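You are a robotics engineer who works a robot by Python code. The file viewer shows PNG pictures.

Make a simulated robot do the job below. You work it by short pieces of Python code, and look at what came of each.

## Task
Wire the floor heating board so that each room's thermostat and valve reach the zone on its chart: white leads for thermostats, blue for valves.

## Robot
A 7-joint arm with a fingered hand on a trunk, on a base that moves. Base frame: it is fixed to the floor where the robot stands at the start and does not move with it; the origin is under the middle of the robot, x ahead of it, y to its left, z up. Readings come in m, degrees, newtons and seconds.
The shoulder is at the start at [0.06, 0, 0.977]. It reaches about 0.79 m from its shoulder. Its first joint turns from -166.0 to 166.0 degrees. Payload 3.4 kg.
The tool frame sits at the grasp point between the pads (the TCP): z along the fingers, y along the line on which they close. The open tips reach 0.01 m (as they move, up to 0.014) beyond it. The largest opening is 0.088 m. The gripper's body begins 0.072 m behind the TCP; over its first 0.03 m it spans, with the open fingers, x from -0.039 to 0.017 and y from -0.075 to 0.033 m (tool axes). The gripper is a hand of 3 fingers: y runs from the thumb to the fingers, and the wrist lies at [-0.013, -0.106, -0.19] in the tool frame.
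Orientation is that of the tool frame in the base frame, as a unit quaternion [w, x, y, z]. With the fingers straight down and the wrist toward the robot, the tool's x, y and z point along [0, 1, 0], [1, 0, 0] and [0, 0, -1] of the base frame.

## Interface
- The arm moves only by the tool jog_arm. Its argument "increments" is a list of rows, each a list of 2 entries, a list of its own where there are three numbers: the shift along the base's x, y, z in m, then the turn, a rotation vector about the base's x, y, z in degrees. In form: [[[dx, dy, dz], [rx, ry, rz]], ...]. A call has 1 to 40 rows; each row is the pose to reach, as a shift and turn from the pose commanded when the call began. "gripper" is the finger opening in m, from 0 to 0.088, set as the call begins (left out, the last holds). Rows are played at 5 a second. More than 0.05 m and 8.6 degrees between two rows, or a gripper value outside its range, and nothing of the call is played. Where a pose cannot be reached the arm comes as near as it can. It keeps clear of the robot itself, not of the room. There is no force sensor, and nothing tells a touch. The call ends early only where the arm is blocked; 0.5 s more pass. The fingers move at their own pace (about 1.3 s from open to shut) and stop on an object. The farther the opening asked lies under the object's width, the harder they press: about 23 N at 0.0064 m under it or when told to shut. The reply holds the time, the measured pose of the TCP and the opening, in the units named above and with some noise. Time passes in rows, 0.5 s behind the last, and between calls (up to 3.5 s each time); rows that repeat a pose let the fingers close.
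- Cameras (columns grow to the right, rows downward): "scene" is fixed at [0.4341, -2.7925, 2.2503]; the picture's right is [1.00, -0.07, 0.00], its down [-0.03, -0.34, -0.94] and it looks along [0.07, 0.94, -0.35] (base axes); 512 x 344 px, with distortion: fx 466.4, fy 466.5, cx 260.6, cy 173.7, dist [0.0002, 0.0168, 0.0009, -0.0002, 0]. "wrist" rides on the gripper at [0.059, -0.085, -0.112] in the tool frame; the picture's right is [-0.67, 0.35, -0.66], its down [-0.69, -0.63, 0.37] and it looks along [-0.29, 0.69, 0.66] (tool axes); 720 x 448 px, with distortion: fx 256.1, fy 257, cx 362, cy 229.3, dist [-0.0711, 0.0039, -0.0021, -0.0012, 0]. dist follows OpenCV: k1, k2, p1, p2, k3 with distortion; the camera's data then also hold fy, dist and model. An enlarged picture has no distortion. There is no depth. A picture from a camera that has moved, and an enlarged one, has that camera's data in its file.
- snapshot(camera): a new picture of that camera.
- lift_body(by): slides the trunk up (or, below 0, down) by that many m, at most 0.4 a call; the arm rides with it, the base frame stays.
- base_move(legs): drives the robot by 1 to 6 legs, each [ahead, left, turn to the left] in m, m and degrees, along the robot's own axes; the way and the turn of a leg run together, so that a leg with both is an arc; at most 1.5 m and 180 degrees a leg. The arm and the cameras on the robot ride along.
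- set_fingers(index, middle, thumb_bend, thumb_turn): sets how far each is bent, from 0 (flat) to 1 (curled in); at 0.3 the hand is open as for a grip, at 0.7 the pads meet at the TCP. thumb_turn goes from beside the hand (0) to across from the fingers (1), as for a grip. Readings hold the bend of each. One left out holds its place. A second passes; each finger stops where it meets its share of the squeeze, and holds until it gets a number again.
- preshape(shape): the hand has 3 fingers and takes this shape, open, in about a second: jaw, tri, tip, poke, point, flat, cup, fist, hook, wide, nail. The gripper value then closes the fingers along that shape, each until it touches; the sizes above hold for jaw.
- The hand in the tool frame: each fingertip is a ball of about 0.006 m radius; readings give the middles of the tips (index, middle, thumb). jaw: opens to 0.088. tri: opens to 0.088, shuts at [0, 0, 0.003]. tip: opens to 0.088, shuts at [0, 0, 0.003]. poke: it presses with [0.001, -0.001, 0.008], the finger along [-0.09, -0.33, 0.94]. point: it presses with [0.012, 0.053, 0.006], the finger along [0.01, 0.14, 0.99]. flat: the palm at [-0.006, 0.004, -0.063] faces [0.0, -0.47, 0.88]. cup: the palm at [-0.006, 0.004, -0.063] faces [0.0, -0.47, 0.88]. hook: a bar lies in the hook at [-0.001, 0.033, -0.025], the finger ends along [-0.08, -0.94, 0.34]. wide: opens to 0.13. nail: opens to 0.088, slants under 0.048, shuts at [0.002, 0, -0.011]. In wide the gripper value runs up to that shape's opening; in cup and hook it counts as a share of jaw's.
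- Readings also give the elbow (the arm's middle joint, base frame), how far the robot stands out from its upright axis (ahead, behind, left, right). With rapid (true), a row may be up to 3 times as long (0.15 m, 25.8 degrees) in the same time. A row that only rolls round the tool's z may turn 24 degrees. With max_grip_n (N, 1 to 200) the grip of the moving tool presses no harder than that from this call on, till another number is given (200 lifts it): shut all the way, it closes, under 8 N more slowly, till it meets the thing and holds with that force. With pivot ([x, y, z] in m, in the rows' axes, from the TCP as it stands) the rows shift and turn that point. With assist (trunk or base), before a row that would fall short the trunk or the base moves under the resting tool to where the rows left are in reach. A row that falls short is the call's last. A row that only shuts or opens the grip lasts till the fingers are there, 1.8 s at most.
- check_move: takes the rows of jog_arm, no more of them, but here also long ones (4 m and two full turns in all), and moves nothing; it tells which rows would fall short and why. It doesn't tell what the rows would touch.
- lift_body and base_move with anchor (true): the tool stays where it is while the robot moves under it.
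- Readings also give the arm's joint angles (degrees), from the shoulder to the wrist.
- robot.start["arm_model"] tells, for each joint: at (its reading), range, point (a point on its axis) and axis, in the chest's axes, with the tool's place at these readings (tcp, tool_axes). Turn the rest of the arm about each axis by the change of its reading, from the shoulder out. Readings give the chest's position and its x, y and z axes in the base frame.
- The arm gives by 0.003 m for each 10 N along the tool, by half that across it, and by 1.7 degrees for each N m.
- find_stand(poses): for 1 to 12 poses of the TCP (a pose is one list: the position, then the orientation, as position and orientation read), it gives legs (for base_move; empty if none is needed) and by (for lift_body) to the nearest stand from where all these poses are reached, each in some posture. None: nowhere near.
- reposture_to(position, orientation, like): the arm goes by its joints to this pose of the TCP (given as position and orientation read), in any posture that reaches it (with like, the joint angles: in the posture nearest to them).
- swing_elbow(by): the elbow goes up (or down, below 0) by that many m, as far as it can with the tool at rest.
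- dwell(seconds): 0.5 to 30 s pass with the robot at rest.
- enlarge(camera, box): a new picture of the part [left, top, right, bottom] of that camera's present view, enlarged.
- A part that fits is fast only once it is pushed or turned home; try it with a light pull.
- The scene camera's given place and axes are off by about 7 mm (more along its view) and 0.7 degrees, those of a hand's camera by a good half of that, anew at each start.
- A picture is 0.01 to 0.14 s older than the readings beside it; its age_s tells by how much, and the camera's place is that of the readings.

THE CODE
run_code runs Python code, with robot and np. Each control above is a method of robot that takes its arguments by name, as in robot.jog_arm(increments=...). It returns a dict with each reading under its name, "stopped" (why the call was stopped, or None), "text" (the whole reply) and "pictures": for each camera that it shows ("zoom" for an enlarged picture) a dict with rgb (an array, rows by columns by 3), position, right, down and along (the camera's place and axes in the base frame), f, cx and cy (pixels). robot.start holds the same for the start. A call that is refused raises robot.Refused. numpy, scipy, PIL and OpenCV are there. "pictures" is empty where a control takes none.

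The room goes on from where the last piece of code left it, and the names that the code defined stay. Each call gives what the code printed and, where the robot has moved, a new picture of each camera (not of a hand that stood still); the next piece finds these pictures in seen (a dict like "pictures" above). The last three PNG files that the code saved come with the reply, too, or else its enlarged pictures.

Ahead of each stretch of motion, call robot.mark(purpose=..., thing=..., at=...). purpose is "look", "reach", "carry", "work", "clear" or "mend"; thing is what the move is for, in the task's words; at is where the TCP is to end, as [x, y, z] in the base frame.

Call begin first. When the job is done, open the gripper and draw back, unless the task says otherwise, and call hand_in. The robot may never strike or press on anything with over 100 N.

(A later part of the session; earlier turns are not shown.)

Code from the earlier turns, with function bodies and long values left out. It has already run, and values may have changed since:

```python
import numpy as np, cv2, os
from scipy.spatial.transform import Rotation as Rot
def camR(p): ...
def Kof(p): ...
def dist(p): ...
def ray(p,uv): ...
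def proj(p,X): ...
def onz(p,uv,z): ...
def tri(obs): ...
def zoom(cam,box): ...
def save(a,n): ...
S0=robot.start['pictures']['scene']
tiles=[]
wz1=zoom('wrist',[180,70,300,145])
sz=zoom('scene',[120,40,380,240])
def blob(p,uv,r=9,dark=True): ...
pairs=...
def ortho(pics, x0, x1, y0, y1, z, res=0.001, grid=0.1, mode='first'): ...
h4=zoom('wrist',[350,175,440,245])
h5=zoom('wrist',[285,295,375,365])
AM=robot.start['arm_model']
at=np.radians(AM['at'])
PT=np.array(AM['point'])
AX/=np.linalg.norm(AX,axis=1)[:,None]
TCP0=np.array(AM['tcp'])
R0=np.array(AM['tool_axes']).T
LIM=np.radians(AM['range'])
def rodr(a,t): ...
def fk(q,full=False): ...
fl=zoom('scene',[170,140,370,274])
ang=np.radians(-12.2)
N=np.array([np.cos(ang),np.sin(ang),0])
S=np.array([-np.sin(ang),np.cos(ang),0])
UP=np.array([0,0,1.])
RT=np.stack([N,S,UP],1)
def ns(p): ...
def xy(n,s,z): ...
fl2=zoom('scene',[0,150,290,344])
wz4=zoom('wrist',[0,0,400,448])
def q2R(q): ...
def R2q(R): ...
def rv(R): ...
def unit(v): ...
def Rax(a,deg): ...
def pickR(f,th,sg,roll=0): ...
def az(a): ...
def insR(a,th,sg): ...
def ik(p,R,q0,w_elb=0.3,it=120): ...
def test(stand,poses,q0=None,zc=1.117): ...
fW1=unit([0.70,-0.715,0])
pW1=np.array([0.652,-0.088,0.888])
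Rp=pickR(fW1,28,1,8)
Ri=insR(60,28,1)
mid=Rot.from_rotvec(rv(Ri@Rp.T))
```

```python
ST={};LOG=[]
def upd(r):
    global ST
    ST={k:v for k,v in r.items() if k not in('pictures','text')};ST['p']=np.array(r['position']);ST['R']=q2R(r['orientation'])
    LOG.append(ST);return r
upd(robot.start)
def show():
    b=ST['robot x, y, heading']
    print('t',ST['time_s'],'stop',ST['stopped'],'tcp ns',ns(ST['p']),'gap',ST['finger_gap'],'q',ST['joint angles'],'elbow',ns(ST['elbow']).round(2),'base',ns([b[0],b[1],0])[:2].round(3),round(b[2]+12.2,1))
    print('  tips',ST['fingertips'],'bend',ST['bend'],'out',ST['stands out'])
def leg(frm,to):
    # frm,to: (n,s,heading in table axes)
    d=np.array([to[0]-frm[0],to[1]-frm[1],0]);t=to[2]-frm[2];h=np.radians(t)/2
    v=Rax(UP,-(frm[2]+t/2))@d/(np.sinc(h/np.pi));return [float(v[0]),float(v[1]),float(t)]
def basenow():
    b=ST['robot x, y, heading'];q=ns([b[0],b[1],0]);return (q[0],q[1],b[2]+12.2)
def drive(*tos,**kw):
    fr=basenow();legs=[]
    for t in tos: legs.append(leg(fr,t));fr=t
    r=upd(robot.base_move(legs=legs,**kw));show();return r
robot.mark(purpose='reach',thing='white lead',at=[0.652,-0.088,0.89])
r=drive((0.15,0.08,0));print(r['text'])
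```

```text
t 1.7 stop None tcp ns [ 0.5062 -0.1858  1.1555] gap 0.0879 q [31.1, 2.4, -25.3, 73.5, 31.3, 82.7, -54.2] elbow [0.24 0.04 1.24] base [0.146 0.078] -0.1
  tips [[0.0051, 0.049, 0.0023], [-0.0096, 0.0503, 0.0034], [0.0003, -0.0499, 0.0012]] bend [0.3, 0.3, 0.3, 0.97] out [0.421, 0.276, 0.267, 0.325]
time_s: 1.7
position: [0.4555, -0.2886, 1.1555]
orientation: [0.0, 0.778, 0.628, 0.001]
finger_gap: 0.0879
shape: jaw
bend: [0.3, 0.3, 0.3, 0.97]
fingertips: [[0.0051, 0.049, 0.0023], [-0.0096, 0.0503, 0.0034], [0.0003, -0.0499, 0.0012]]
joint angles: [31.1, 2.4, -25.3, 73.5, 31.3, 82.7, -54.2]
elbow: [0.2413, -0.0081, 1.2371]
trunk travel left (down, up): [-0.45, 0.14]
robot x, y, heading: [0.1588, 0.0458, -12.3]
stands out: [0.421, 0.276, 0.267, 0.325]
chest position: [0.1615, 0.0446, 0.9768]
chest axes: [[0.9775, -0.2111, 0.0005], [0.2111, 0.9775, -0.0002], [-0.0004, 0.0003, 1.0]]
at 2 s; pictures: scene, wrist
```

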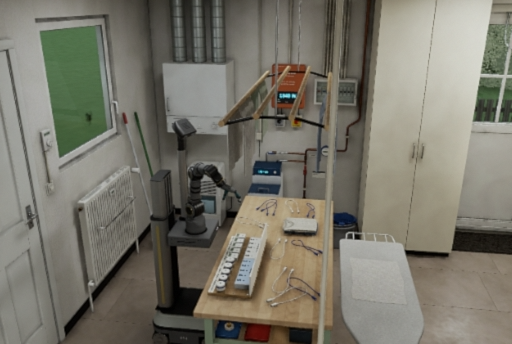

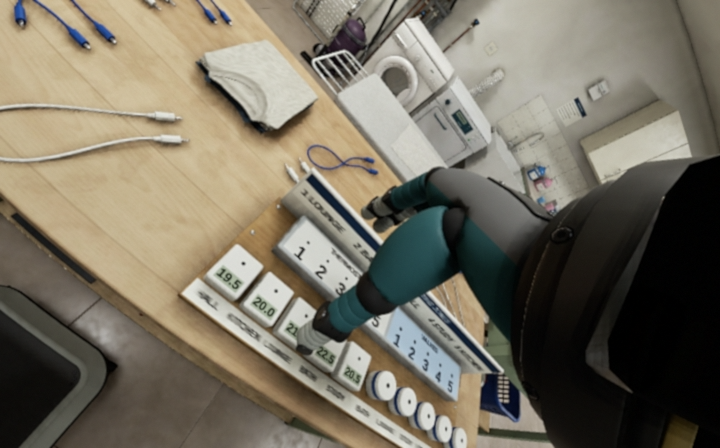

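```python
# nominal sockets
SOCK={}
T1=np.array([0.5161,-0.2651,0.9256]);T5=np.array([0.4661,-0.4915,0.9218]);V1=np.array([0.4407,-0.5508,0.935]);V2=np.array([0.428,-0.6081,0.9343])
ZT1=np.array([0.5968,-0.3361,0.9302]);ZV5=np.array([0.5051,-0.7519,0.925]);ZV2=np.array([0.5348,-0.6174,0.9264]);ZT2=np.array([0.5871,-0.3802,0.9294])
for i in range(5):
    SOCK['T%d'%(i+1)]=T1+(T5-T1)*i/4;SOCK['V%d'%(i+1)]=V1+(V2-V1)*i
    SOCK['ZT%d'%(i+1)]=ZT1+(ZT2-ZT1)*i;SOCK['ZV%d'%(i+1)]=ZV2+(ZV5-ZV2)*(i-1)/3
CAL={'r':np.zeros(3),'t':np.zeros(3)};CALS={'r':np.zeros(3),'t':np.zeros(3)}
def fix(p,C=None):
    if C is None: C=CALS if p['position'][2]>2 else CAL
    R=camR(p);U,_,Vt=np.linalg.svd(R);R=U@Vt;R2=R@Rot.from_rotvec(C['r']).as_matrix();q=dict(p)
    q['position']=np.array(p['position'])+R@C['t'];q['right'],q['down'],q['along']=R2.T;return q
def wpic(): return robot.snapshot(camera='wrist')['pictures']['wrist']
def zoomat(X,w=120,cam='wrist',base=None):
    b=base if base is not None else robot.snapshot(camera=cam)['pictures'][cam]
    H,W=b['rgb'].shape[:2];h=w*H/W;u,v=proj(fix(b),X)[0]
    x0=np.clip(u-w/2,0,W-w);y0=np.clip(v-h/2,0,H-h)
    return zoom(cam,[x0,y0,x0+w,y0+h])
def cam_only(p): return {k:v for k,v in p.items() if k!='rgb'}
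OBS=[]  # (name,view id,cam,uv)
def crop(p,uv,r=40,k=2,marks=()):
    M=np.array([[k,0,k*(r-uv[0])],[0,k,k*(r-uv[1])]],float);im=cv2.warpAffine(p['rgb'],M,(int(2*r*k),int(2*r*k)),flags=cv2.INTER_CUBIC)
    for m,c in marks: cv2.drawMarker(im,(int(round(k*(m[0]-uv[0]+r))),int(round(k*(m[1]-uv[1]+r)))),c,cv2.MARKER_CROSS,7,1)
    return im
def sheet(ims,n=5):
    ims=list(ims)
    while len(ims)%n: ims.append(np.zeros_like(ims[0]))
    return np.vstack([np.hstack(ims[i:i+n]) for i in range(0,len(ims),n)])
def find_socks(names,rmm=7,pic='s.png',cam='wrist'):
    b=robot.snapshot(camera=cam)['pictures'][cam];out=[];ims=[]
    for nm in names:
        u=proj(fix(b),SOCK[nm])[0];H,W=b['rgb'].shape[:2]
        if not(5<u[0]<W-5 and 5<u[1]<H-5): continue
        z=zoomat(SOCK[nm],120 if cam=='wrist' else 85,cam,b);u=proj(fix(z),SOCK[nm])[0];d=(SOCK[nm]-z['position'])@z['along'];r=int(rmm*1e-3*z['f']/d)
        try: c=blob(z,u,r)
        except Exception as e: continue
        im=crop(z,u,r*2,40/r,[(c,(255,0,0)),(u,(0,255,0))]);im=cv2.resize(im,(160,160));cv2.putText(im,nm,(2,14),0,0.5,(255,0,255),1);ims.append(im)
        out.append((nm,len(LOG),cam_only(z),c))
    save(sheet(ims),pic);return out
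o=find_socks(list(SOCK))
z1=zoom('wrist',[170,160,400,400]);save(z1['rgb'],'a.png')
z2=zoom('wrist',[340,280,520,448]);save(z2['rgb'],'b.png')
```

```text
at 2 s; pictures: s.png, a.png, b.png
```

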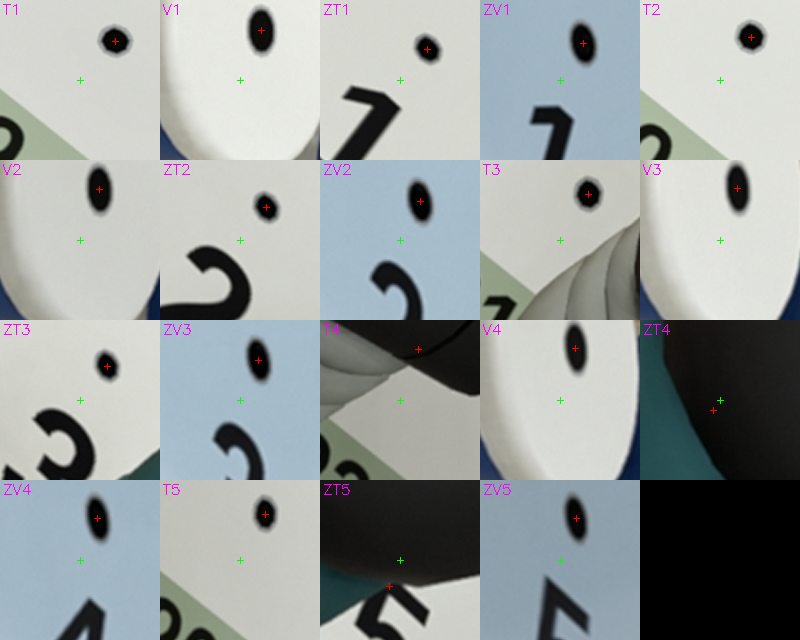

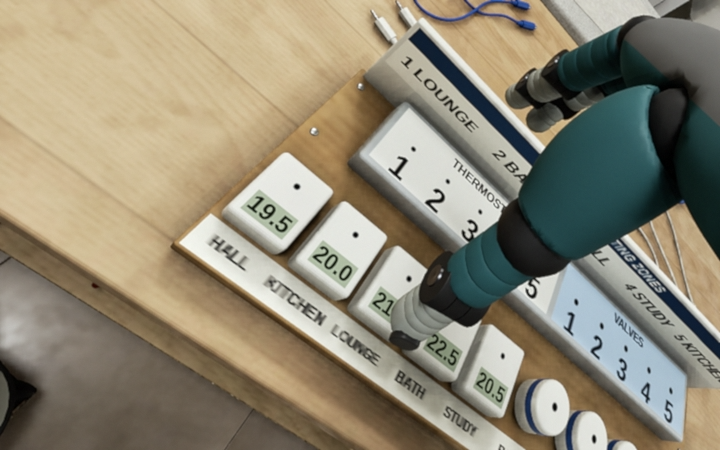

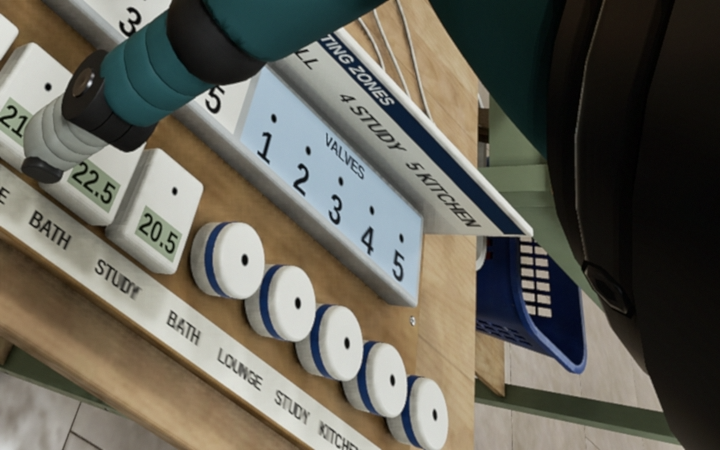

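```python
OBS+=[x for x in o if x[0] not in('T4','ZT4','ZT5')]
for k,oo in pairs.items():
    p,uv=oo[1];OBS.append((k,1,cam_only(p),blob(p,uv,12)))
    p,uv=oo[0];OBS.append((k,0,cam_only(p),blob(p,uv,6)))
from scipy.interpolate import PchipInterpolator,CubicSpline
from scipy.spatial.transform import RotationSpline,Slerp
def path(wps,v=0.04,w=7.5,start=None,ramp=2,smooth=0.35):
    p0,R0_=(ST['p'],ST['R']) if start is None else start
    P=[p0]+[np.array(a,float) for a,b in wps];Rs_=[R0_]+[b for a,b in wps]
    c=[max(np.linalg.norm(P[i+1]-P[i])/v,np.degrees(np.linalg.norm(rv(Rs_[i+1]@Rs_[i].T)))/w,1e-3) for i in range(len(wps))]
    t=np.r_[0,np.cumsum(c)];tt=np.linspace(0,t[-1],600)
    pos=PchipInterpolator(t,np.array(P))(tt) if len(P)>2 else np.array(P[0])+np.outer(tt/t[-1],P[1]-P[0])
    rot=Slerp(t,Rot.from_matrix(np.array(Rs_)))(tt)
    d=np.maximum(np.linalg.norm(np.diff(pos,axis=0),axis=1)/v,np.degrees((rot[1:]*rot[:-1].inv()).magnitude())/w)+1e-9
    L=np.r_[0,np.cumsum(d)];n=max(int(np.ceil(L[-1]+(ramp if L[-1]>1.5 else 0))),1)
    prof=np.minimum(np.minimum(np.arange(1,n+1),np.arange(n,0,-1))/(ramp+1),1);u=np.cumsum(prof)/prof.sum()*L[-1]
    ti=np.clip(np.interp(u,L,tt),0,t[-1]);ti[-1]=t[-1]
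    pp=np.array([np.interp(ti,tt,pos[:,k]) for k in range(3)]).T;rr=Slerp(t,Rot.from_matrix(np.array(Rs_)))(ti)
    return [[(a-p0).round(5).tolist(),np.degrees(rv(b@R0_.T)).round(3).tolist()] for a,b in zip(pp,rr.as_matrix())]
def go(wps,grip=None,v=0.04,w=7.5,check=True,quiet=False,hold=0,**kw):
    rows=path(wps,v,w);rows+=[rows[-1]]*hold
    assert len(rows)<=40,len(rows)
    if check:
        c=robot.check_move(increments=rows)
        if 'short' in c['text'] and 'no row' not in c['text'].lower(): print('CHECK:',c['text']);return None
    if grip is not None: kw['gripper']=grip
    r=upd(robot.jog_arm(increments=rows,**kw))
    if not quiet:
        show();print('  err mm',(ns(ST['p']-wps[-1][0])*1000).round(1),'deg',np.degrees(rv(ST['R']@wps[-1][1].T)).round(2),'rows',len(rows))
    return r
def chk(wps,**kw):
    rows=path(wps,**kw);c=robot.check_move(increments=rows);print(len(rows),c['text']);return c
b=wpic();z=zoomat([0.665,-0.075,0.888],120,base=b);save(z['rgb'],'a.png');zW1=z
Rp=pickR(fW1,28,1,8)
c=chk([(xy(0.58,-0.03,1.10),Slerp([0,1],Rot.from_matrix([ST['R'],Rp]))(0.55).as_matrix()),(pW1+[0,0,0.07],Rp),(pW1,Rp)]);print(c)
```

```text
21 every row is in reach
fingertips at the last pose, as now bent (base frame): [[0.621, -0.126, 0.896], [0.611, -0.119, 0.889], [0.687, -0.054, 0.881]]
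{'stopped': None, 'text': 'every row is in reach\nfingertips at the last pose, as now bent (base frame): [[0.621, -0.126, 0.896], [0.611, -0.119, 0.889], [0.687, -0.054, 0.881]]', 'every row is in reach': '', 'fingertips at the last pose, as now bent (base frame)': [[0.621, -0.126, 0.896], [0.611, -0.119, 0.889], [0.687, -0.054, 0.881]], 'pictures': {}}
at 2 s; pictures: scene, wrist, a.png
```

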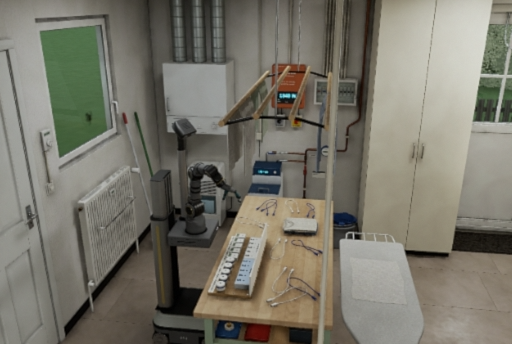

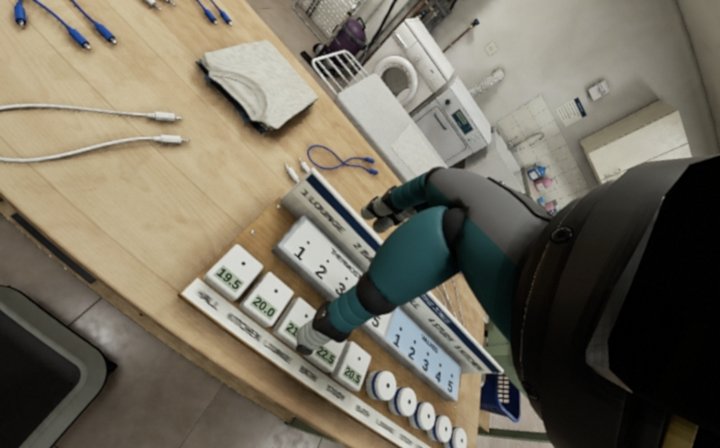

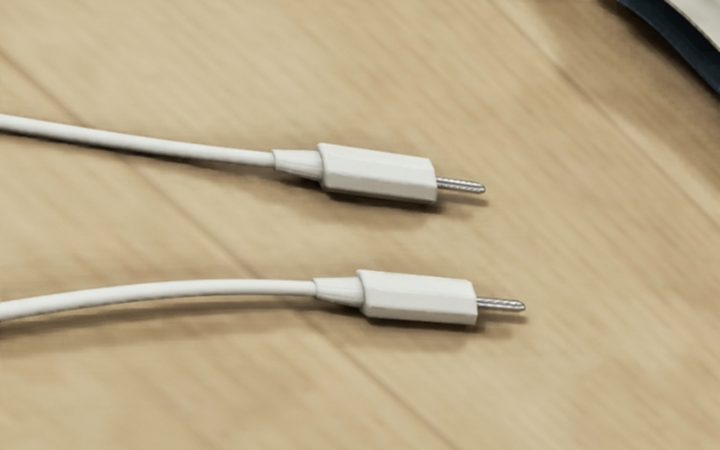

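```python
def go(wps,grip=None,v=0.04,w=7.5,check=True,quiet=False,hold=0,**kw):
    rows=path(wps,v,w);rows+=[rows[-1]]*hold
    assert len(rows)<=40,len(rows)
    if check:
        c=robot.check_move(increments=rows)
        if not c['text'].startswith('every row is in reach'): raise RuntimeError('CHECK: '+c['text'])
    if grip is not None: kw['gripper']=grip
    r=upd(robot.jog_arm(increments=rows,**kw))
    if not quiet:
        show();print('  err mm',(ns(ST['p']-wps[-1][0])*1000).round(1),'deg',np.degrees(rv(ST['R']@wps[-1][1].T)).round(2),'rows',len(rows))
    return r
def sl(Ra,Rb,t): return Slerp([0,1],Rot.from_matrix([Ra,Rb]))(t).as_matrix()
OBS.append(('W1a_tip',2,cam_only(zW1),np.array([524.5,305.5])));OBS.append(('W1b_tip',2,cam_only(zW1),np.array([484.5,188])))
OBS.append(('W1a_tip',1,cam_only(wz1),np.array([559,409.])));OBS.append(('W1b_tip',1,cam_only(wz1),np.array([544,317.])))
r=go([(xy(0.58,-0.03,1.10),sl(ST['R'],Rp,0.55)),(pW1+[0,0,0.07],Rp)],grip=0.030)
```

```text
t 6.6 stop None tcp ns [0.655  0.0518 0.9599] gap 0.0301 q [119.5, -46.3, 113.6, 84.0, -10.4, 79.7, 133.6] elbow [0.33 0.23 1.15] base [0.145 0.078] -0.1
  tips [[0.005, 0.0205, 0.0033], [-0.0092, 0.021, 0.0036], [-0.0003, -0.0215, 0.0022]] bend [0.57, 0.56, 0.56, 1.0] out [0.586, 0.276, 0.267, 0.272]
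  err mm [-0.8  0.   1.9] deg [-0.06  0.12  0.41] rows 19
at 7 s; pictures: scene, wrist
```

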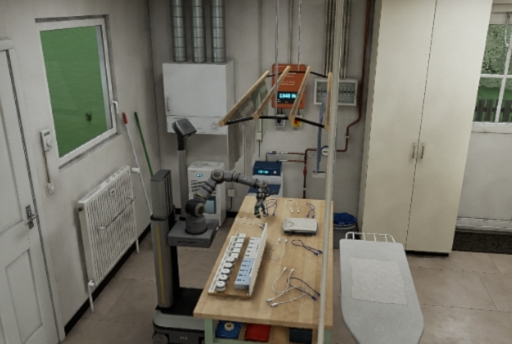

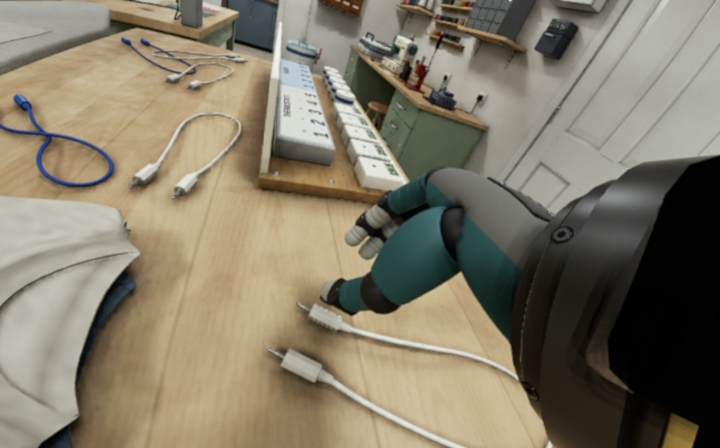

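```python
b=wpic();zA=zoom('wrist',[255,290,375,390]);save(zA['rgb'],'a.png')
zB=zoom('wrist',[255,55,415,205]);zC=zoom('wrist',[280,110,400,185]);zD=zoom('wrist',[260,50,380,125])
save(np.vstack([zD['rgb'],zC['rgb']]),'b.png')
zE=zoom('wrist',[300,200,420,310]);save(zE['rgb'],'c.png')
print(zA['f'],zE['f'])
for nm in SOCK: print(nm,proj(zC,SOCK[nm])[0].round(0)+[0,450],proj(zD,SOCK[nm])[0].round(0))
```

```text
1077.0 1039.3
T1 [602. 813.] [707. 703.]
V1 [416. 373.] [531. 288.]
ZT1 [179. 609.] [307. 511.]
ZV1 [118. 314.] [249. 232.]
T2 [538. 698.] [646. 594.]
V2 [387. 327.] [503. 244.]
ZT2 [163. 534.] [292. 440.]
ZV2 [111. 278.] [242. 198.]
T3 [486. 605.] [597. 507.]
V3 [362. 287.] [479. 207.]
ZT3 [150. 471.] [279. 381.]
ZV3 [104. 247.] [236. 168.]
T4 [444. 529.] [557. 434.]
V4 [339. 252.] [458. 174.]
ZT4 [138. 418.] [269. 330.]
ZV4 [ 99. 218.] [231. 141.]
T5 [408. 464.] [523. 374.]
V5 [320. 221.] [440. 144.]
ZT5 [128. 371.] [259. 286.]
ZV5 [ 94. 193.] [226. 117.]
at 7 s; pictures: a.png, b.png, c.png
```

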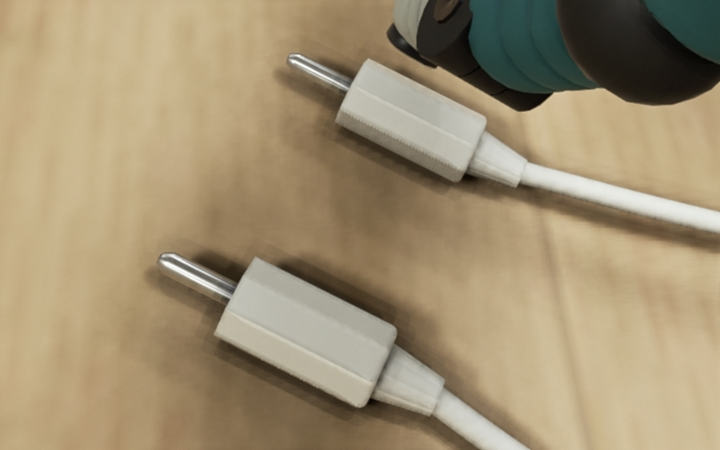

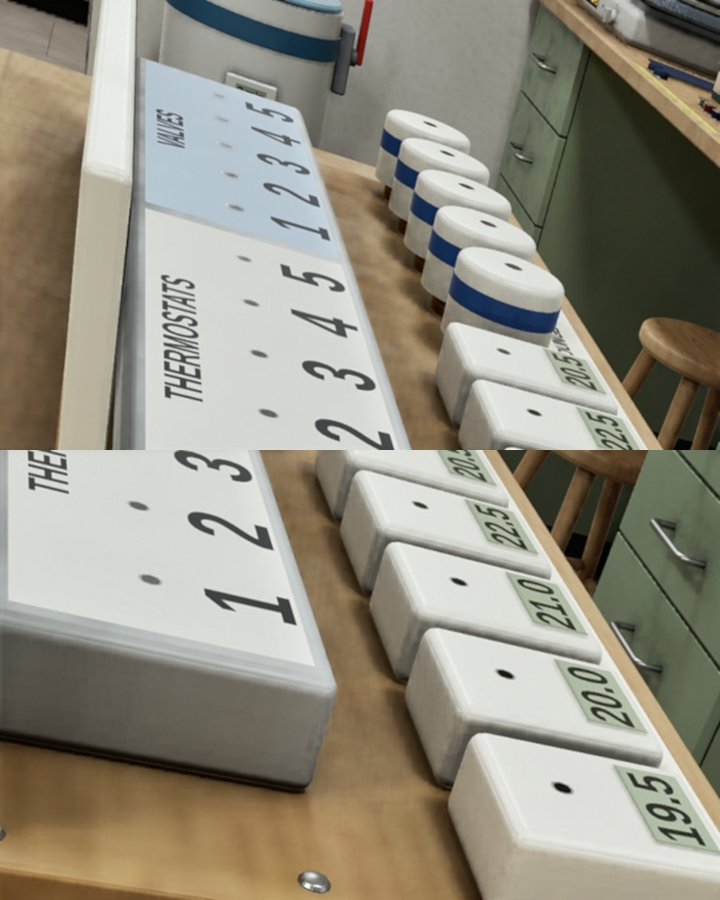

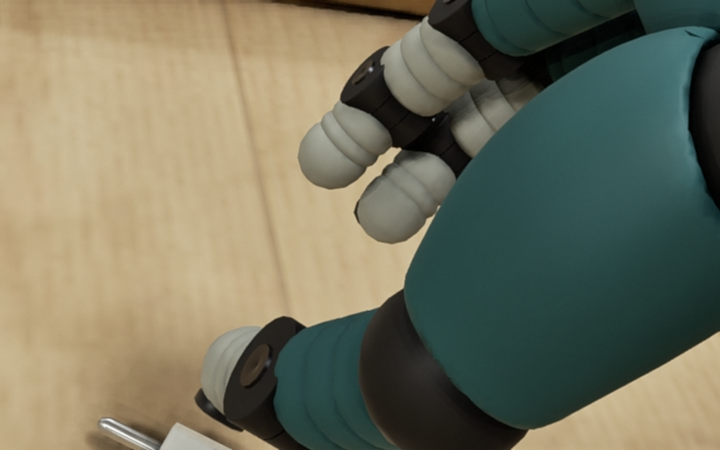

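```python
vid=len(LOG)
for nm,uv in {'T1':(562,337),'T2':(505,224),'T3':(458,131),'T4':(420,55),'ZT1':(150,130),'ZT2':(139,56)}.items(): OBS.append((nm,vid,cam_only(zC),blob(zC,uv,16)))
for nm,uv in {'T5':(503,351),'V1':(513,266),'V2':(488,223),'V3':(466,185),'V4':(447,153),'V5':(430,124),'ZT3':(259,353),'ZT4':(251,302),'ZT5':(244,259),'ZV1':(235,208),'ZV2':(231,175)}.items(): OBS.append((nm,vid,cam_only(zD),blob(zD,uv,10)))
OBS.append(('W1a_tip',vid,cam_only(zA),np.array([289,58.5])));OBS.append(('W1b_tip',vid,cam_only(zA),np.array([159,259.])))
# scene views of the other sockets
for nm,t,uv in [('T3',2,(295,377-346)),('T4',2,(284,408-346)),('V3',2,(214,530-346)),('V4',2,(199,567-346)),('V5',2,(184,606-346)),('ZT3',2,(387,396-346)),('ZT4',2,(379,420-346)),('ZT5',2,(372,441-346)),('ZV1',2,(359,477-346))]:
    if nm in('ZT3','ZT4'): continue
    OBS.append((nm,0,cam_only(tiles[t]),blob(tiles[t],uv,5)))
CT=np.array([0.059,-0.085,-0.112])
TOBS=[(np.array(ST['fingertips'][0]),ST['p'],ST['R'],cam_only(zE),np.array([331,156.])),(np.array(ST['fingertips'][1]),ST['p'],ST['R'],cam_only(zE),np.array([389,210.]))]
from scipy.optimize import least_squares
PTS=dict(SOCK);PTS['W1a_tip']=np.array([0.670,-0.105,0.888]);PTS['W1b_tip']=np.array([0.699,-0.076,0.888])
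def pproj(p,X):
    Xc=(X-p['position'])@camR(p);return np.array([p['f']*Xc[0]/Xc[2]+p['cx'],p['f']*Xc[1]/Xc[2]+p['cy']]),Xc[2]
def ba(verbose=True,sp=0.0004,sr=0.06):
    names=sorted({o[0] for o in OBS});views=sorted({o[1] for o in OBS if o[1]>0})
    x0=np.r_[CAL['r'],CAL['t'],CALS['r'],CALS['t'],np.zeros(6*len(views)),np.concatenate([PTS[n] for n in names])]
    def un(x):
        return {'r':x[:3],'t':x[3:6]},{'r':x[6:9],'t':x[9:12]},dict(zip(views,x[12:12+6*len(views)].reshape(-1,6))),dict(zip(names,x[12+6*len(views):].reshape(-1,3)))
    def res(x,det=False):
        C,CS,V,P=un(x);r=[];D=[];cache={}
        for nm,v,p,uv in OBS:
            if v not in cache: cache[v]=fix(p,CS) if v==0 else fix(p,{'r':C['r']+V[v][:3],'t':C['t']+V[v][3:]})
            q=dict(cache[v]);q.update(f=p['f'],cx=p['cx'],cy=p['cy'])
            u,d=pproj(q,P[nm]);e=(u-uv);r+=list(e/(0.7 if v==0 else 1.2));D.append((nm,v,(e*d/p['f']*1000).round(2)))
        for t,tp,tR,p,uv in TOBS:
            u,d=pproj(fix(p,C),tp+tR@t);e=(u-uv)*d/p['f'];r+=list(e/0.0005);D.append(('tip',0,(e*1000).round(2)))
        r+=list(C['r']/np.radians(0.4))+list(C['t']/0.003)+list(CS['r']/np.radians(0.6))+list(CS['t']/0.008)
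        for v in views: r+=list(V[v][:3]/np.radians(sr))+list(V[v][3:]/sp)
        for g in('T','V','ZT','ZV'):
            Q=np.array([P[g+str(i)] for i in range(1,6)]);r+=list((np.diff(Q,2,axis=0)/0.0001).ravel())+[(Q[0,2]-Q[4,2])/0.0001]
        r+=[(P['ZT1'][2]-P['ZV1'][2])/0.0001]
        return D if det else np.array(r)
    s=least_squares(res,x0,x_scale=0.001,loss='soft_l1',f_scale=2)
    C,CS,V,P=un(s.x);CAL.update(C);CALS.update(CS);PTS.update(P)
    for k in SOCK: SOCK[k]=P[k]
    cov=np.linalg.inv(s.jac.T@s.jac);sd=np.sqrt(np.diag(cov))
    print('wrist',np.degrees(C['r']),C['t']*1000,'+-',np.degrees(sd[:3]),sd[3:6]*1000);print('scene',np.degrees(CS['r']),CS['t']*1000,'cost',s.cost,len(s.fun))
    if verbose:
        for v in views: print('view',v,np.degrees(V[v][:3]).round(2),(V[v][3:]*1000).round(2))
        print([d for d in res(s.x,True) if np.abs(d[2]).max()>0.5 or d[0]=='tip'])
        for i,n in enumerate(names):
            if n[-1] in '15p': print(n,ns(P[n]),(sd[12+6*len(views)+3*i:][:3]*1000).round(2))
ba()
```

```text
wrist [ 0.0307  0.172  -0.1803] [ 3.0079  5.7182 -8.9726] +- [0.0813 0.1048 0.1139] [0.5044 0.4653 1.508 ]
scene [-0.0862  0.1577 -0.241 ] [-2.4703 -4.7144  6.684 ] cost 9.792551412393362 211
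view 1 [-0.05  0.01 -0.01] [ 0.07  0.2  -0.09]
view 2 [ 0.03 -0.02 -0.03] [-0.08 -0.09  0.09]
view 3 [0.01 0.01 0.04] [-0.01  0.02 -0.09]
[('tip', 0, array([ 0.18, -0.14])), ('tip', 0, array([-0.08,  0.05]))]
T1 [ 0.5644 -0.1545  0.9251] [0.51 0.56 0.89]
T5 [ 0.5624 -0.3904  0.9251] [0.89 0.8  0.89]
V1 [ 0.5499 -0.4544  0.9389] [1.04 0.98 0.98]
V5 [ 0.548  -0.6906  0.9389] [1.56 1.61 0.98]
W1a_tip [0.6754 0.0346 0.8881] [0.68 0.74 0.92]
W1b_tip [0.6976 0.07   0.8881] [0.77 0.79 0.98]
ZT1 [ 0.6589 -0.2083  0.9313] [0.52 0.53 0.9 ]
ZT5 [ 0.6572 -0.3921  0.9313] [0.87 0.95 0.9 ]
ZV1 [ 0.6567 -0.454   0.9313] [0.97 0.96 0.9 ]
ZV5 [ 0.6554 -0.6383  0.9312] [1.38 1.47 0.91]
at 7 s; pictures: none, as the robot has not moved
```

```python
def ball(im,p,X,r,col=(255,0,0)):
    d=unit(X-p['position']);a=unit(np.cross(d,[0.3,0.5,0.8]));b=np.cross(d,a);t=np.linspace(0,2*np.pi,40)
    uv=proj(p,X+r*(np.outer(np.cos(t),a)+np.outer(np.sin(t),b)))
    for u in uv: cv2.circle(im,(int(round(u[0])),int(round(u[1]))),1,col,-1)
def tips_over(p,st,r=0.0055,C=None):
    im=p['rgb'].copy()
    for t in st['fingertips']: ball(im,fix(p,C),st['p']+st['R']@np.array(t),r)
    return im
for st,p in((LOG[0],h4),(LOG[1],zW1),(LOG[2],zE)): print(st['R'].T@(p['position']-st['p']),(st['R'].T@camR(p)).T.ravel())
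save(np.vstack([tips_over(h4,LOG[0]),tips_over(h5,LOG[0])]),'a.png');save(tips_over(zE,ST),'b.png')
```

```text
[ 0.0587 -0.0845 -0.1112] [-0.6696  0.3471 -0.6567 -0.6859 -0.6284  0.3672 -0.2851  0.6962  0.6588]
[ 0.0578 -0.0863 -0.1118] [-0.6689  0.3475 -0.6572 -0.6856 -0.63    0.3646 -0.2873  0.6944  0.6596]
[ 0.0583 -0.0844 -0.1106] [-0.6698  0.3484 -0.6558 -0.6848 -0.6315  0.3638 -0.2873  0.6927  0.6615]
at 7 s; pictures: a.png, b.png
```

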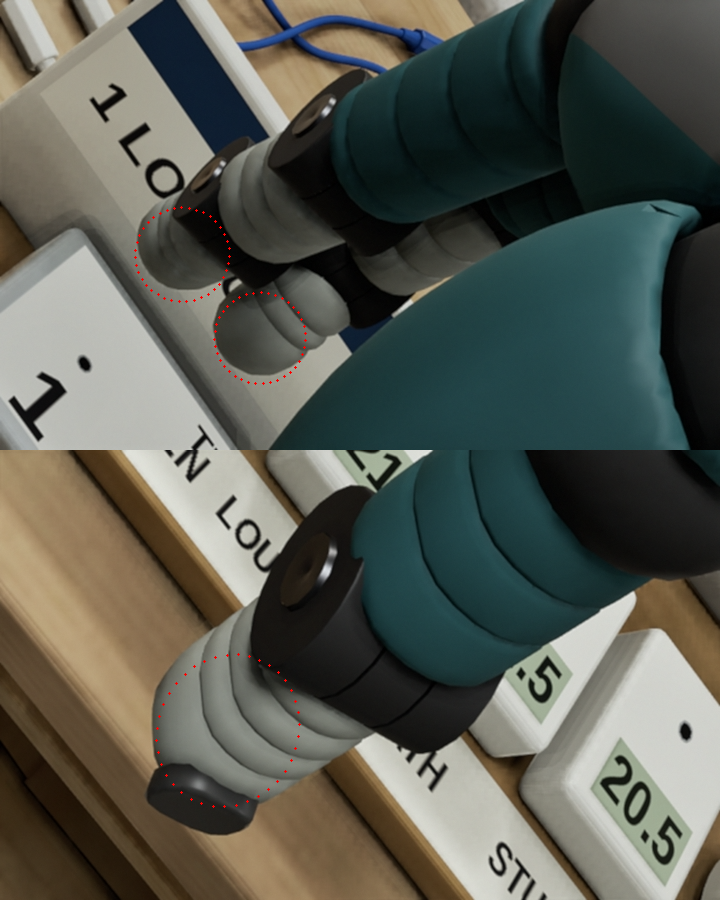

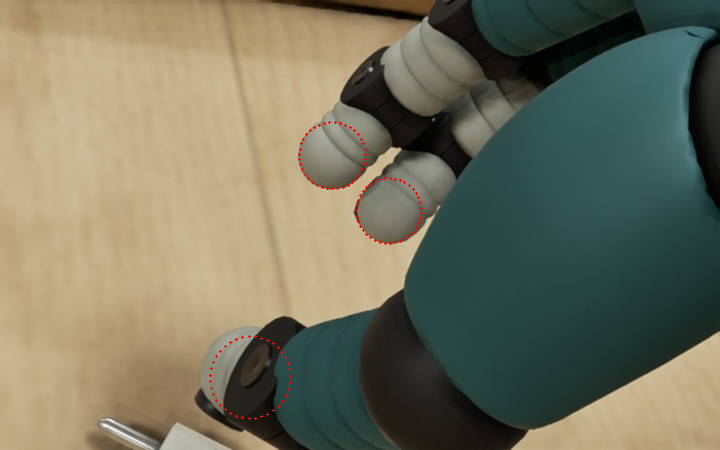

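```python
def orth(R): U,_,Vt=np.linalg.svd(R);return U@Vt
REL=[(st['R'].T@(p['position']-st['p']),st['R'].T@camR(p)) for st,p in((LOG[0],h4),(LOG[1],zW1),(LOG[2],zE))]
CT=np.array([0.0587,-0.085,-0.1116]);RCT=orth(np.mean([r[1] for r in REL],0))
def toolof(p):
    R=orth(camR(p))@RCT.T;return p['position']-R@CT,R
def tob(st,i,p,uv): tp,tR=toolof(p);return (np.array(st['fingertips'][i]),tp,tR,cam_only(p),np.array(uv,float))
TOBS=[tob(LOG[2],0,zE,(331,156)),tob(LOG[2],1,zE,(389,210)),tob(LOG[2],2,zE,(248,372)),tob(LOG[0],0,h4,(183,245)),tob(LOG[0],1,h4,(258,332)),tob(LOG[0],2,h5,(233,276))]
ba(sp=0.0002,sr=0.02)
for p in(h4,zW1,zE): print(toolof(p)[0])
print([l['p'] for l in LOG],pW1+[0,0,0.07])
```

```text
wrist [ 0.0385  0.1948 -0.1464] [ 2.6774  6.0653 -8.7381] +- [0.0553 0.0641 0.0776] [0.3095 0.3149 0.8507]
scene [-0.0883  0.1882 -0.2285] [-3.7627 -4.3981  6.4761] cost 16.8330800447869 219
view 1 [-0.03  0.   -0.  ] [ 0.04  0.23 -0.09]
view 2 [ 0.03 -0.01 -0.01] [-0.12 -0.21  0.06]
view 3 [0.   0.01 0.01] [-0.01 -0.04 -0.01]
[('tip', 0, array([0.07, 0.17])), ('tip', 0, array([-0.24,  0.31])), ('tip', 0, array([0.31, 0.73])), ('tip', 0, array([0.11, 0.18])), ('tip', 0, array([ 0.43, -0.29])), ('tip', 0, array([-0.01, -0.78]))]
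T1 [ 0.5645 -0.1545  0.9247] [0.32 0.33 0.58]
T5 [ 0.5624 -0.3904  0.9247] [0.56 0.56 0.59]
V1 [ 0.5499 -0.4543  0.9384] [0.66 0.71 0.68]
V5 [ 0.5478 -0.6907  0.9384] [1.02 1.2  0.69]
W1a_tip [0.6756 0.0346 0.8879] [0.41 0.4  0.62]
W1b_tip [0.6978 0.07   0.8879] [0.45 0.42 0.67]
ZT1 [ 0.659  -0.2083  0.9308] [0.32 0.37 0.59]
ZT5 [ 0.6572 -0.3921  0.9308] [0.58 0.76 0.59]
ZV1 [ 0.6567 -0.4541  0.9308] [0.62 0.7  0.6 ]
ZV5 [ 0.6552 -0.6383  0.9308] [0.93 1.09 0.61]
[ 0.3565 -0.264   1.1555]
[ 0.4541 -0.2893  1.1558]
[ 0.651  -0.0882  0.9586]
[array([ 0.3557, -0.2642,  1.1558]), array([ 0.4555, -0.2886,  1.1555]), array([ 0.6512, -0.0878,  0.9599])] [ 0.652 -0.088  0.958]
at 7 s; pictures: none, as the robot has not moved
```

```python
zf=fix(zA)
for pts in ([(289,58.5),(353,91),(473,149),(523,173)],[(159,259),(234,295),(381,366),(438,397)]):
    P=np.array([onz(zf,uv,0.8879) for uv in pts]);print(P,np.linalg.norm(np.diff(P,axis=0),axis=1)*1000)
PL=dict(pin=0.012,body=0.027,rel=0.010,rc=0.0066,rp=0.00175)
def plug_wire(im,p,tip,u,roll=0,col=(255,0,0),k=1,up=UP):
    u=unit(u);a=np.cross(u,up if abs(u@up)<0.9 else N);a=unit(a);b=np.cross(a,u)
    def ring(d,r,n,ph=0): t=np.radians(ph)+np.arange(n)*2*np.pi/n;return tip-u*d+r*(np.outer(np.cos(t),a)+np.outer(np.sin(t),b))
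    def pl(X,cl=True):
        uv=(proj(p,X)+0.5)*k-0.5;cv2.polylines(im,[np.round(uv*16).astype(np.int32)],cl,col,1,cv2.LINE_AA,4)
    f_=ring(PL['pin'],PL['rc'],6,roll);r_=ring(PL['pin']+PL['body'],PL['rc'],6,roll);pl(f_);pl(r_)
    for i in range(6): pl(np.array([f_[i],r_[i]]),False)
    pl(ring(PL['rp'],PL['rp'],12));pl(ring(PL['pin']+PL['body']+PL['rel'],0.003,12));pl(np.array([tip,tip-u*PL['pin']]),False)
    return im
im=cv2.resize(zA['rgb'],None,fx=2,fy=2,interpolation=cv2.INTER_CUBIC)
for a,b_ in(((289,58.5),(523,173)),((159,259),(438,397))):
    A=onz(zf,a,0.8879);B=onz(zf,b_,0.8879);plug_wire(im,zf,A,A-B,0,k=2)
save(im[40:880,260:1140],'a.png')
```

```text
[[ 0.6676 -0.1087  0.8879]
 [ 0.6579 -0.099   0.8879]
 [ 0.6397 -0.0815  0.8879]
 [ 0.6321 -0.0743  0.8879]] [13.706  25.2278 10.438 ]
[[ 0.6968 -0.079   0.8879]
 [ 0.6871 -0.0698  0.8879]
 [ 0.6682 -0.052   0.8879]
 [ 0.6611 -0.0447  0.8879]] [13.3219 25.978  10.2107]
at 7 s; pictures: a.png
```

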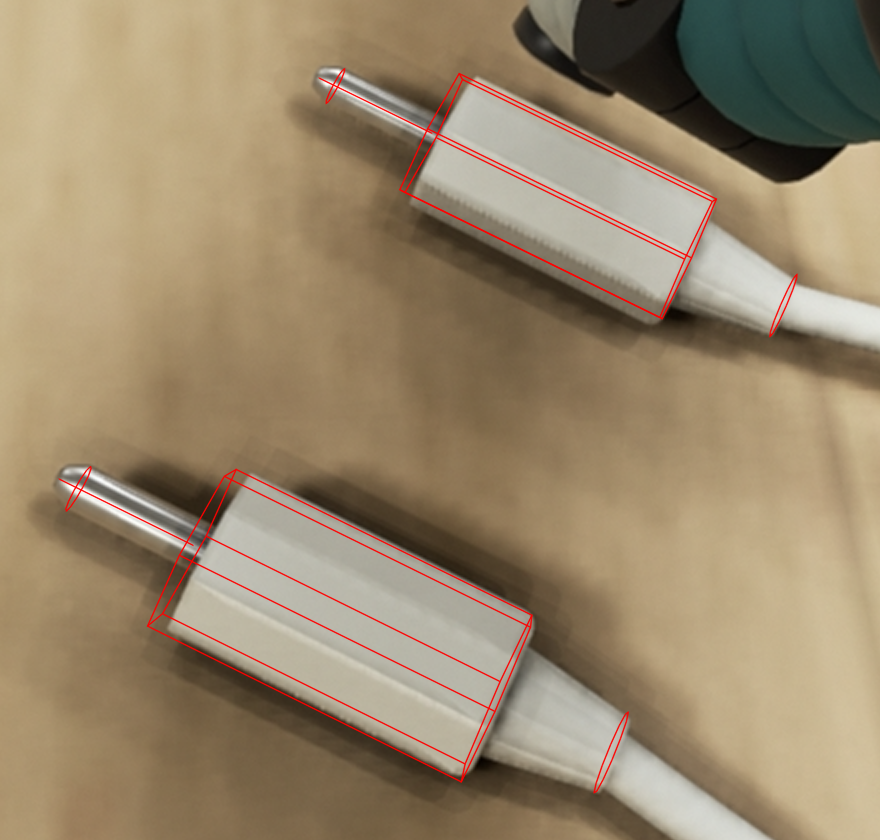

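```python
PL.update(pin=0.0135,body=0.026,rel=0.010,rc=0.0065,rp=0.0017)
ZTAB=0.882
def upd(r):
    global ST
    ST={k:v for k,v in r.items() if k not in('pictures','text')};ST['pr']=np.array(r['position']);ST['Rr']=q2R(r['orientation'])
    w=r['pictures'].get('wrist') if r.get('pictures') else None
    if w is None: w=wpic()
    ST['p'],ST['R']=toolof(w);ST['w']=w
    LOG.append(ST);return r
ST['p'],ST['R']=toolof(zE)
TIPC=np.array([[0.005,0.012,0.0035],[-0.009,0.012,0.0036],[-0.0003,-0.0125,0.0025]])
def grasp_pose(tip,f,th,sg,roll,front=0.0095,clear=0.0005):
    f=unit([f[0],f[1],0]);R=pickR(f,th,sg,roll);T=TIPC@R.T;l=np.cross(UP,f)
    lo=0 if sg<0 else 1;fr=0 if sg>0 else 1
    p=f*((tip@f-PL['pin']-front)-T[fr]@f)+l*(tip@l-(T[lo]@l+T[2]@l)/2)
    p[2]=ZTAB+0.006+clear-min(T[lo,2],T[2,2]);return p,R
A=onz(zf,(289,58.5),0.8879);B=onz(zf,(523,173),0.8879);fW1=unit(A-B)
pg,Rg=grasp_pose(A,fW1,25,1,10);print(pg,(pg+TIPC@Rg.T))
r=go([(pg+[0,0,0.02],Rg),(pg,Rg)],grip=0.024,v=0.02)
z=zoomat(ST['p'],120);save(z['rgb'],'a.png');zG0=z
```

```text
[ 0.6472 -0.0881  0.8934] [[ 0.6431 -0.1009  0.8944]
 [ 0.6333 -0.0929  0.8885]
 [ 0.656  -0.0801  0.8888]]
t 8.3 stop None tcp ns [0.6516 0.0493 0.8947] gap 0.0227 q [121.7, -51.9, 118.3, 87.4, -7.7, 74.6, 135.5] elbow [0.35 0.25 1.13] base [0.145 0.078] -0.1
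  tips [[0.0045, 0.0183, 0.003], [-0.0098, 0.0182, 0.0029], [0.0005, -0.0187, 0.003]] bend [0.59, 0.59, 0.6, 1.0] out [0.59, 0.276, 0.267, 0.272]
  err mm [ 0.4 -1.3  1.3] deg [-0.27 -0.07 -0.21] rows 6
at 8 s; pictures: scene, wrist, a.png
```

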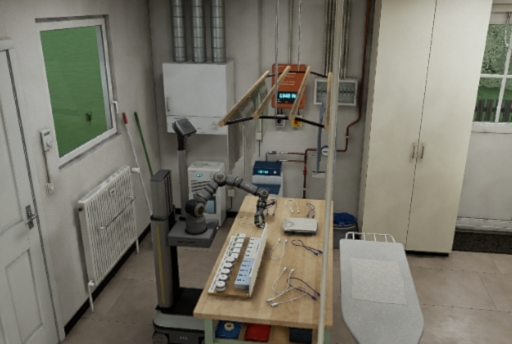

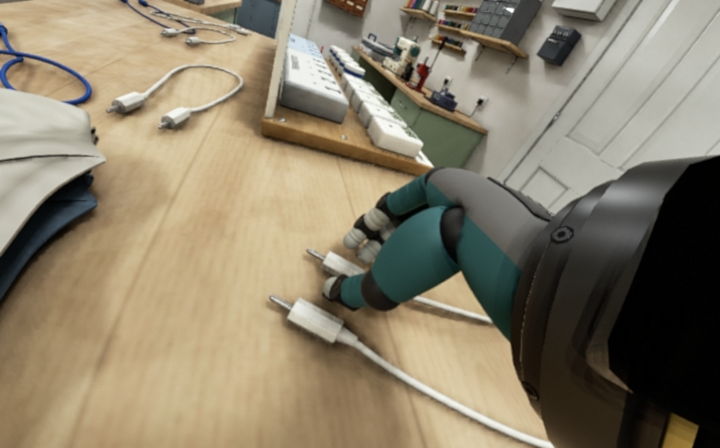

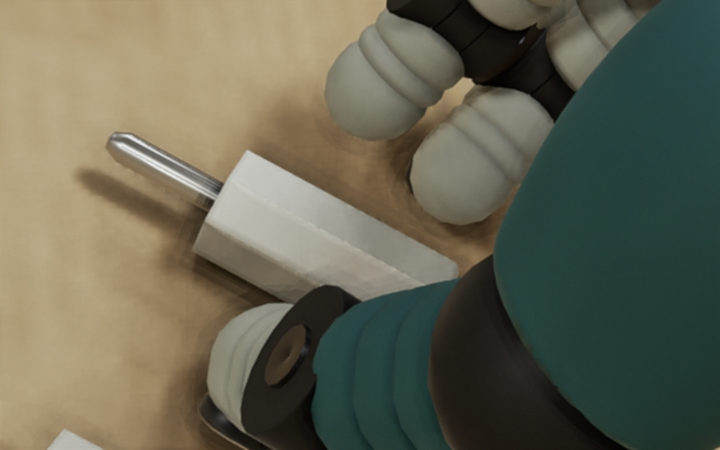

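```python
def grip(g,n=3,**kw):
    r=upd(robot.jog_arm(increments=[[[0,0,0],[0,0,0]]]*n,gripper=g,**kw));show();return r
OBS.append(('W1a_tip',len(LOG),cam_only(zG0),np.array([109,141.])))
p_before=ST['p'].copy()
r=grip(0.005,1)
print((ST['p']-p_before)*1000)
BOXG=[290,215,410,290]
zG1=zoom('wrist',BOXG);save(zG1['rgb'],'a.png')
```

```text
t 9.7 stop None tcp ns [0.6528 0.0491 0.8967] gap 0.0076 q [121.7, -51.8, 118.2, 87.4, -7.8, 74.6, 135.5] elbow [0.35 0.24 1.12] base [0.145 0.078] -0.1
  tips [[0.0049, 0.0057, 0.0015], [-0.0102, 0.0094, 0.003], [0.0007, -0.0063, 0.0005]] bend [0.71, 0.67, 0.68, 1.0] out [0.589, 0.276, 0.267, 0.272]
[ 1.1987 -0.4951  2.0662]
at 10 s; pictures: scene, wrist, a.png
```

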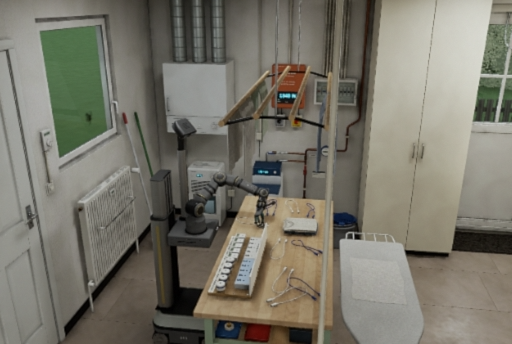

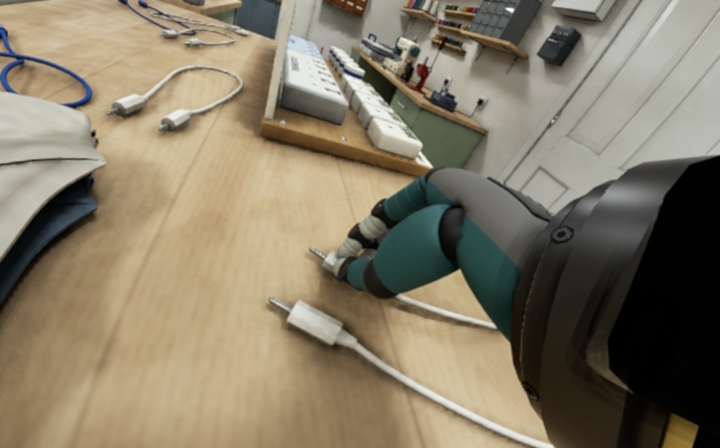

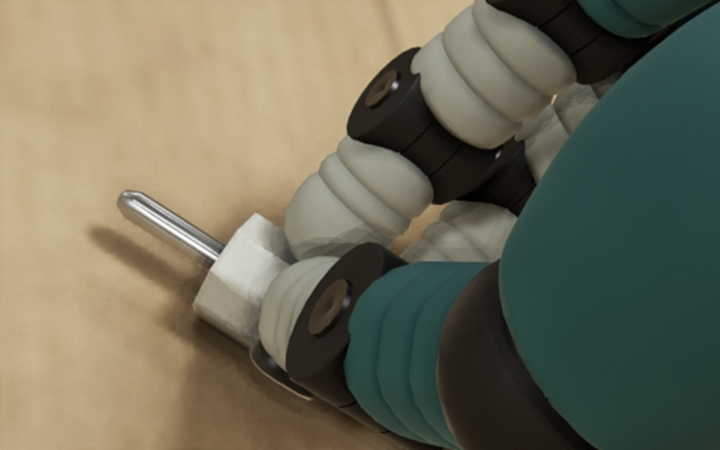

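```python
z=fix(zG1);A2=onz(z,(119,198),0.8879);F2=onz(z,(228,268),0.8879);print(A2,F2,np.linalg.norm(A2-F2),unit(A2-F2),fW1)
for st,AA,ff in((LOG[-2],A,fW1),(ST,A2,unit(A2-F2))):
    T=st['p']+np.array(st['fingertips'])@st['R'].T;l=np.cross(UP,ff);print(((T-AA)@np.stack([ff,l,UP],1)*1000).round(1))
im=tips_over(zG1,ST);plug_wire(im,z,A2,A2-F2);save(im,'a.png')
s=zoomat(ST['p'],60,'scene');save(cv2.resize(s['rgb'],None,fx=2,fy=2,interpolation=cv2.INTER_CUBIC),'b.png')
print(onz(fix(zG0),(109,141),0.8879),A)
```

```text
[ 0.6654 -0.1129  0.8879] [ 0.6562 -0.1017  0.8879] 0.014423497154459907 [ 0.6314 -0.7755  0.    ] [ 0.7183 -0.6958  0.    ]
[[-22.7 -18.5   9.2]
 [-35.7 -19.4   3.3]
 [-26.2  17.6   1. ]]
[[-22.8  -3.5  10.5]
 [-35.2  -9.9   3.5]
 [-28.3   7.6   7.6]]
[ 0.6675 -0.1095  0.8879] [ 0.6676 -0.1087  0.8879]
at 10 s; pictures: a.png, b.png
```

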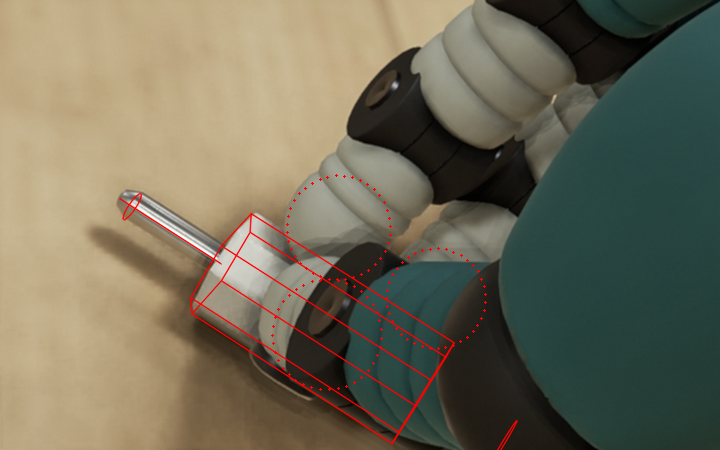

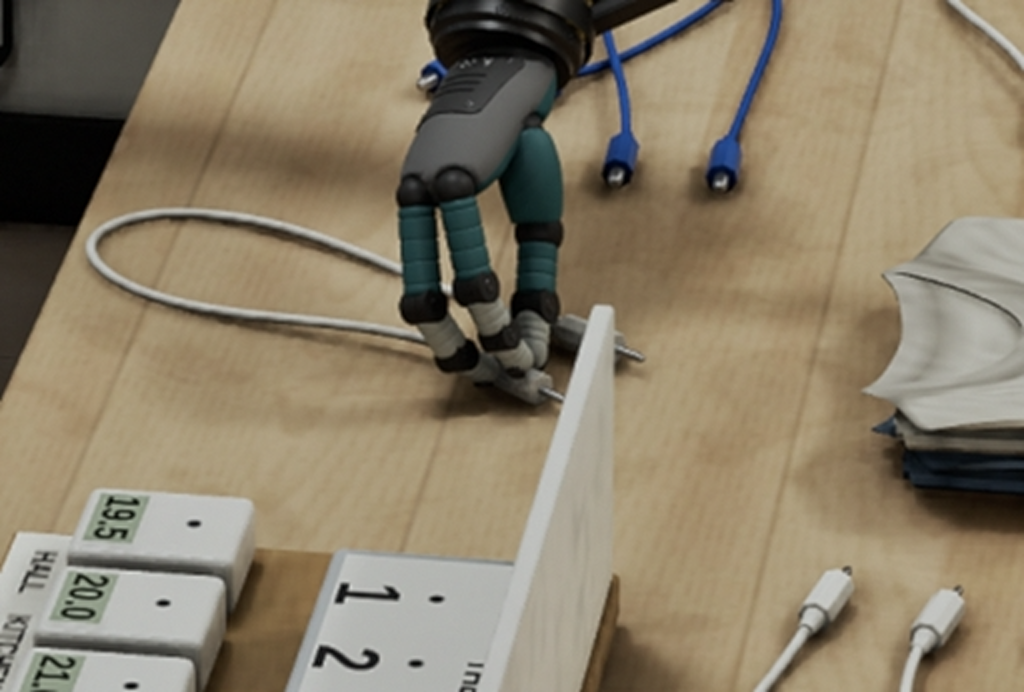

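```python
robot.mark(purpose='mend',thing='white lead',at=[0.648,-0.092,0.915])
fW=unit(A2-F2);R1=pickR(fW,5,1,0);c0=A2-fW*0.029
r=go([(ST['p']+[0,0,0.002],ST['R']),(c0+[0,0,0.035],R1)],grip=0.024,v=0.02)
r=upd(robot.preshape(shape='nail'));show();print(r['text'])
z=zoom('wrist',[280,170,460,365]);save(z['rgb'],'a.png')
s=zoomat(ST['p']+[0,0,0.03],60,'scene');save(cv2.resize(s['rgb'],None,fx=2,fy=2,interpolation=cv2.INTER_CUBIC),'b.png')
```

```text
t 11.5 stop None tcp ns [0.6509 0.0493 0.919 ] gap 0.0235 q [138.7, -50.1, 121.5, 69.4, 6.7, 94.8, 119.2] elbow [0.38 0.19 1.13] base [0.145 0.078] -0.1
  tips [[0.0053, 0.017, 0.0024], [-0.0087, 0.0182, 0.0028], [0.0, -0.018, 0.0031]] bend [0.6, 0.6, 0.6, 1.0] out [0.623, 0.276, 0.267, 0.272]
  err mm [-0.7  0.9 -3.9] deg [ 0.07 -0.23 -0.22] rows 6
t 12.4 stop None tcp ns [0.6509 0.0494 0.919 ] gap 0.0796 q [138.7, -50.1, 121.5, 69.5, 6.6, 94.8, 119.3] elbow [0.38 0.19 1.13] base [0.145 0.078] -0.1
  tips [[0.001, 0.0474, 0.0019], [-0.0081, -0.0019, -0.0363], [0.0, -0.0496, 0.0013]] bend [0.32, 0.9, 0.35, 0.98] out [0.623, 0.276, 0.267, 0.272]
time_s: 12.4
position: [0.6463, -0.0886, 0.9193]
orientation: [0.018, 0.901, -0.431, 0.04]
finger_gap: 0.0796
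shape: nail
bend: [0.32, 0.9, 0.35, 0.98]
fingertips: [[0.001, 0.0474, 0.0019], [-0.0081, -0.0019, -0.0363], [0.0, -0.0496, 0.0013]]
joint angles: [138.7, -50.1, 121.5, 69.5, 6.6, 94.8, 119.3]
elbow: [0.4167, 0.1082, 1.1299]
trunk travel left (down, up): [-0.45, 0.14]
robot x, y, heading: [0.1586, 0.0459, -12.3]
stands out: [0.623, 0.276, 0.267, 0.272]
chest position: [0.1612, 0.0456, 0.9766]
chest axes: [[0.9775, -0.2108, 0.0], [0.2108, 0.9775, -0.0008], [0.0001, 0.0008, 1.0]]
at 13 s; pictures: scene, wrist, a.png, b.png
```

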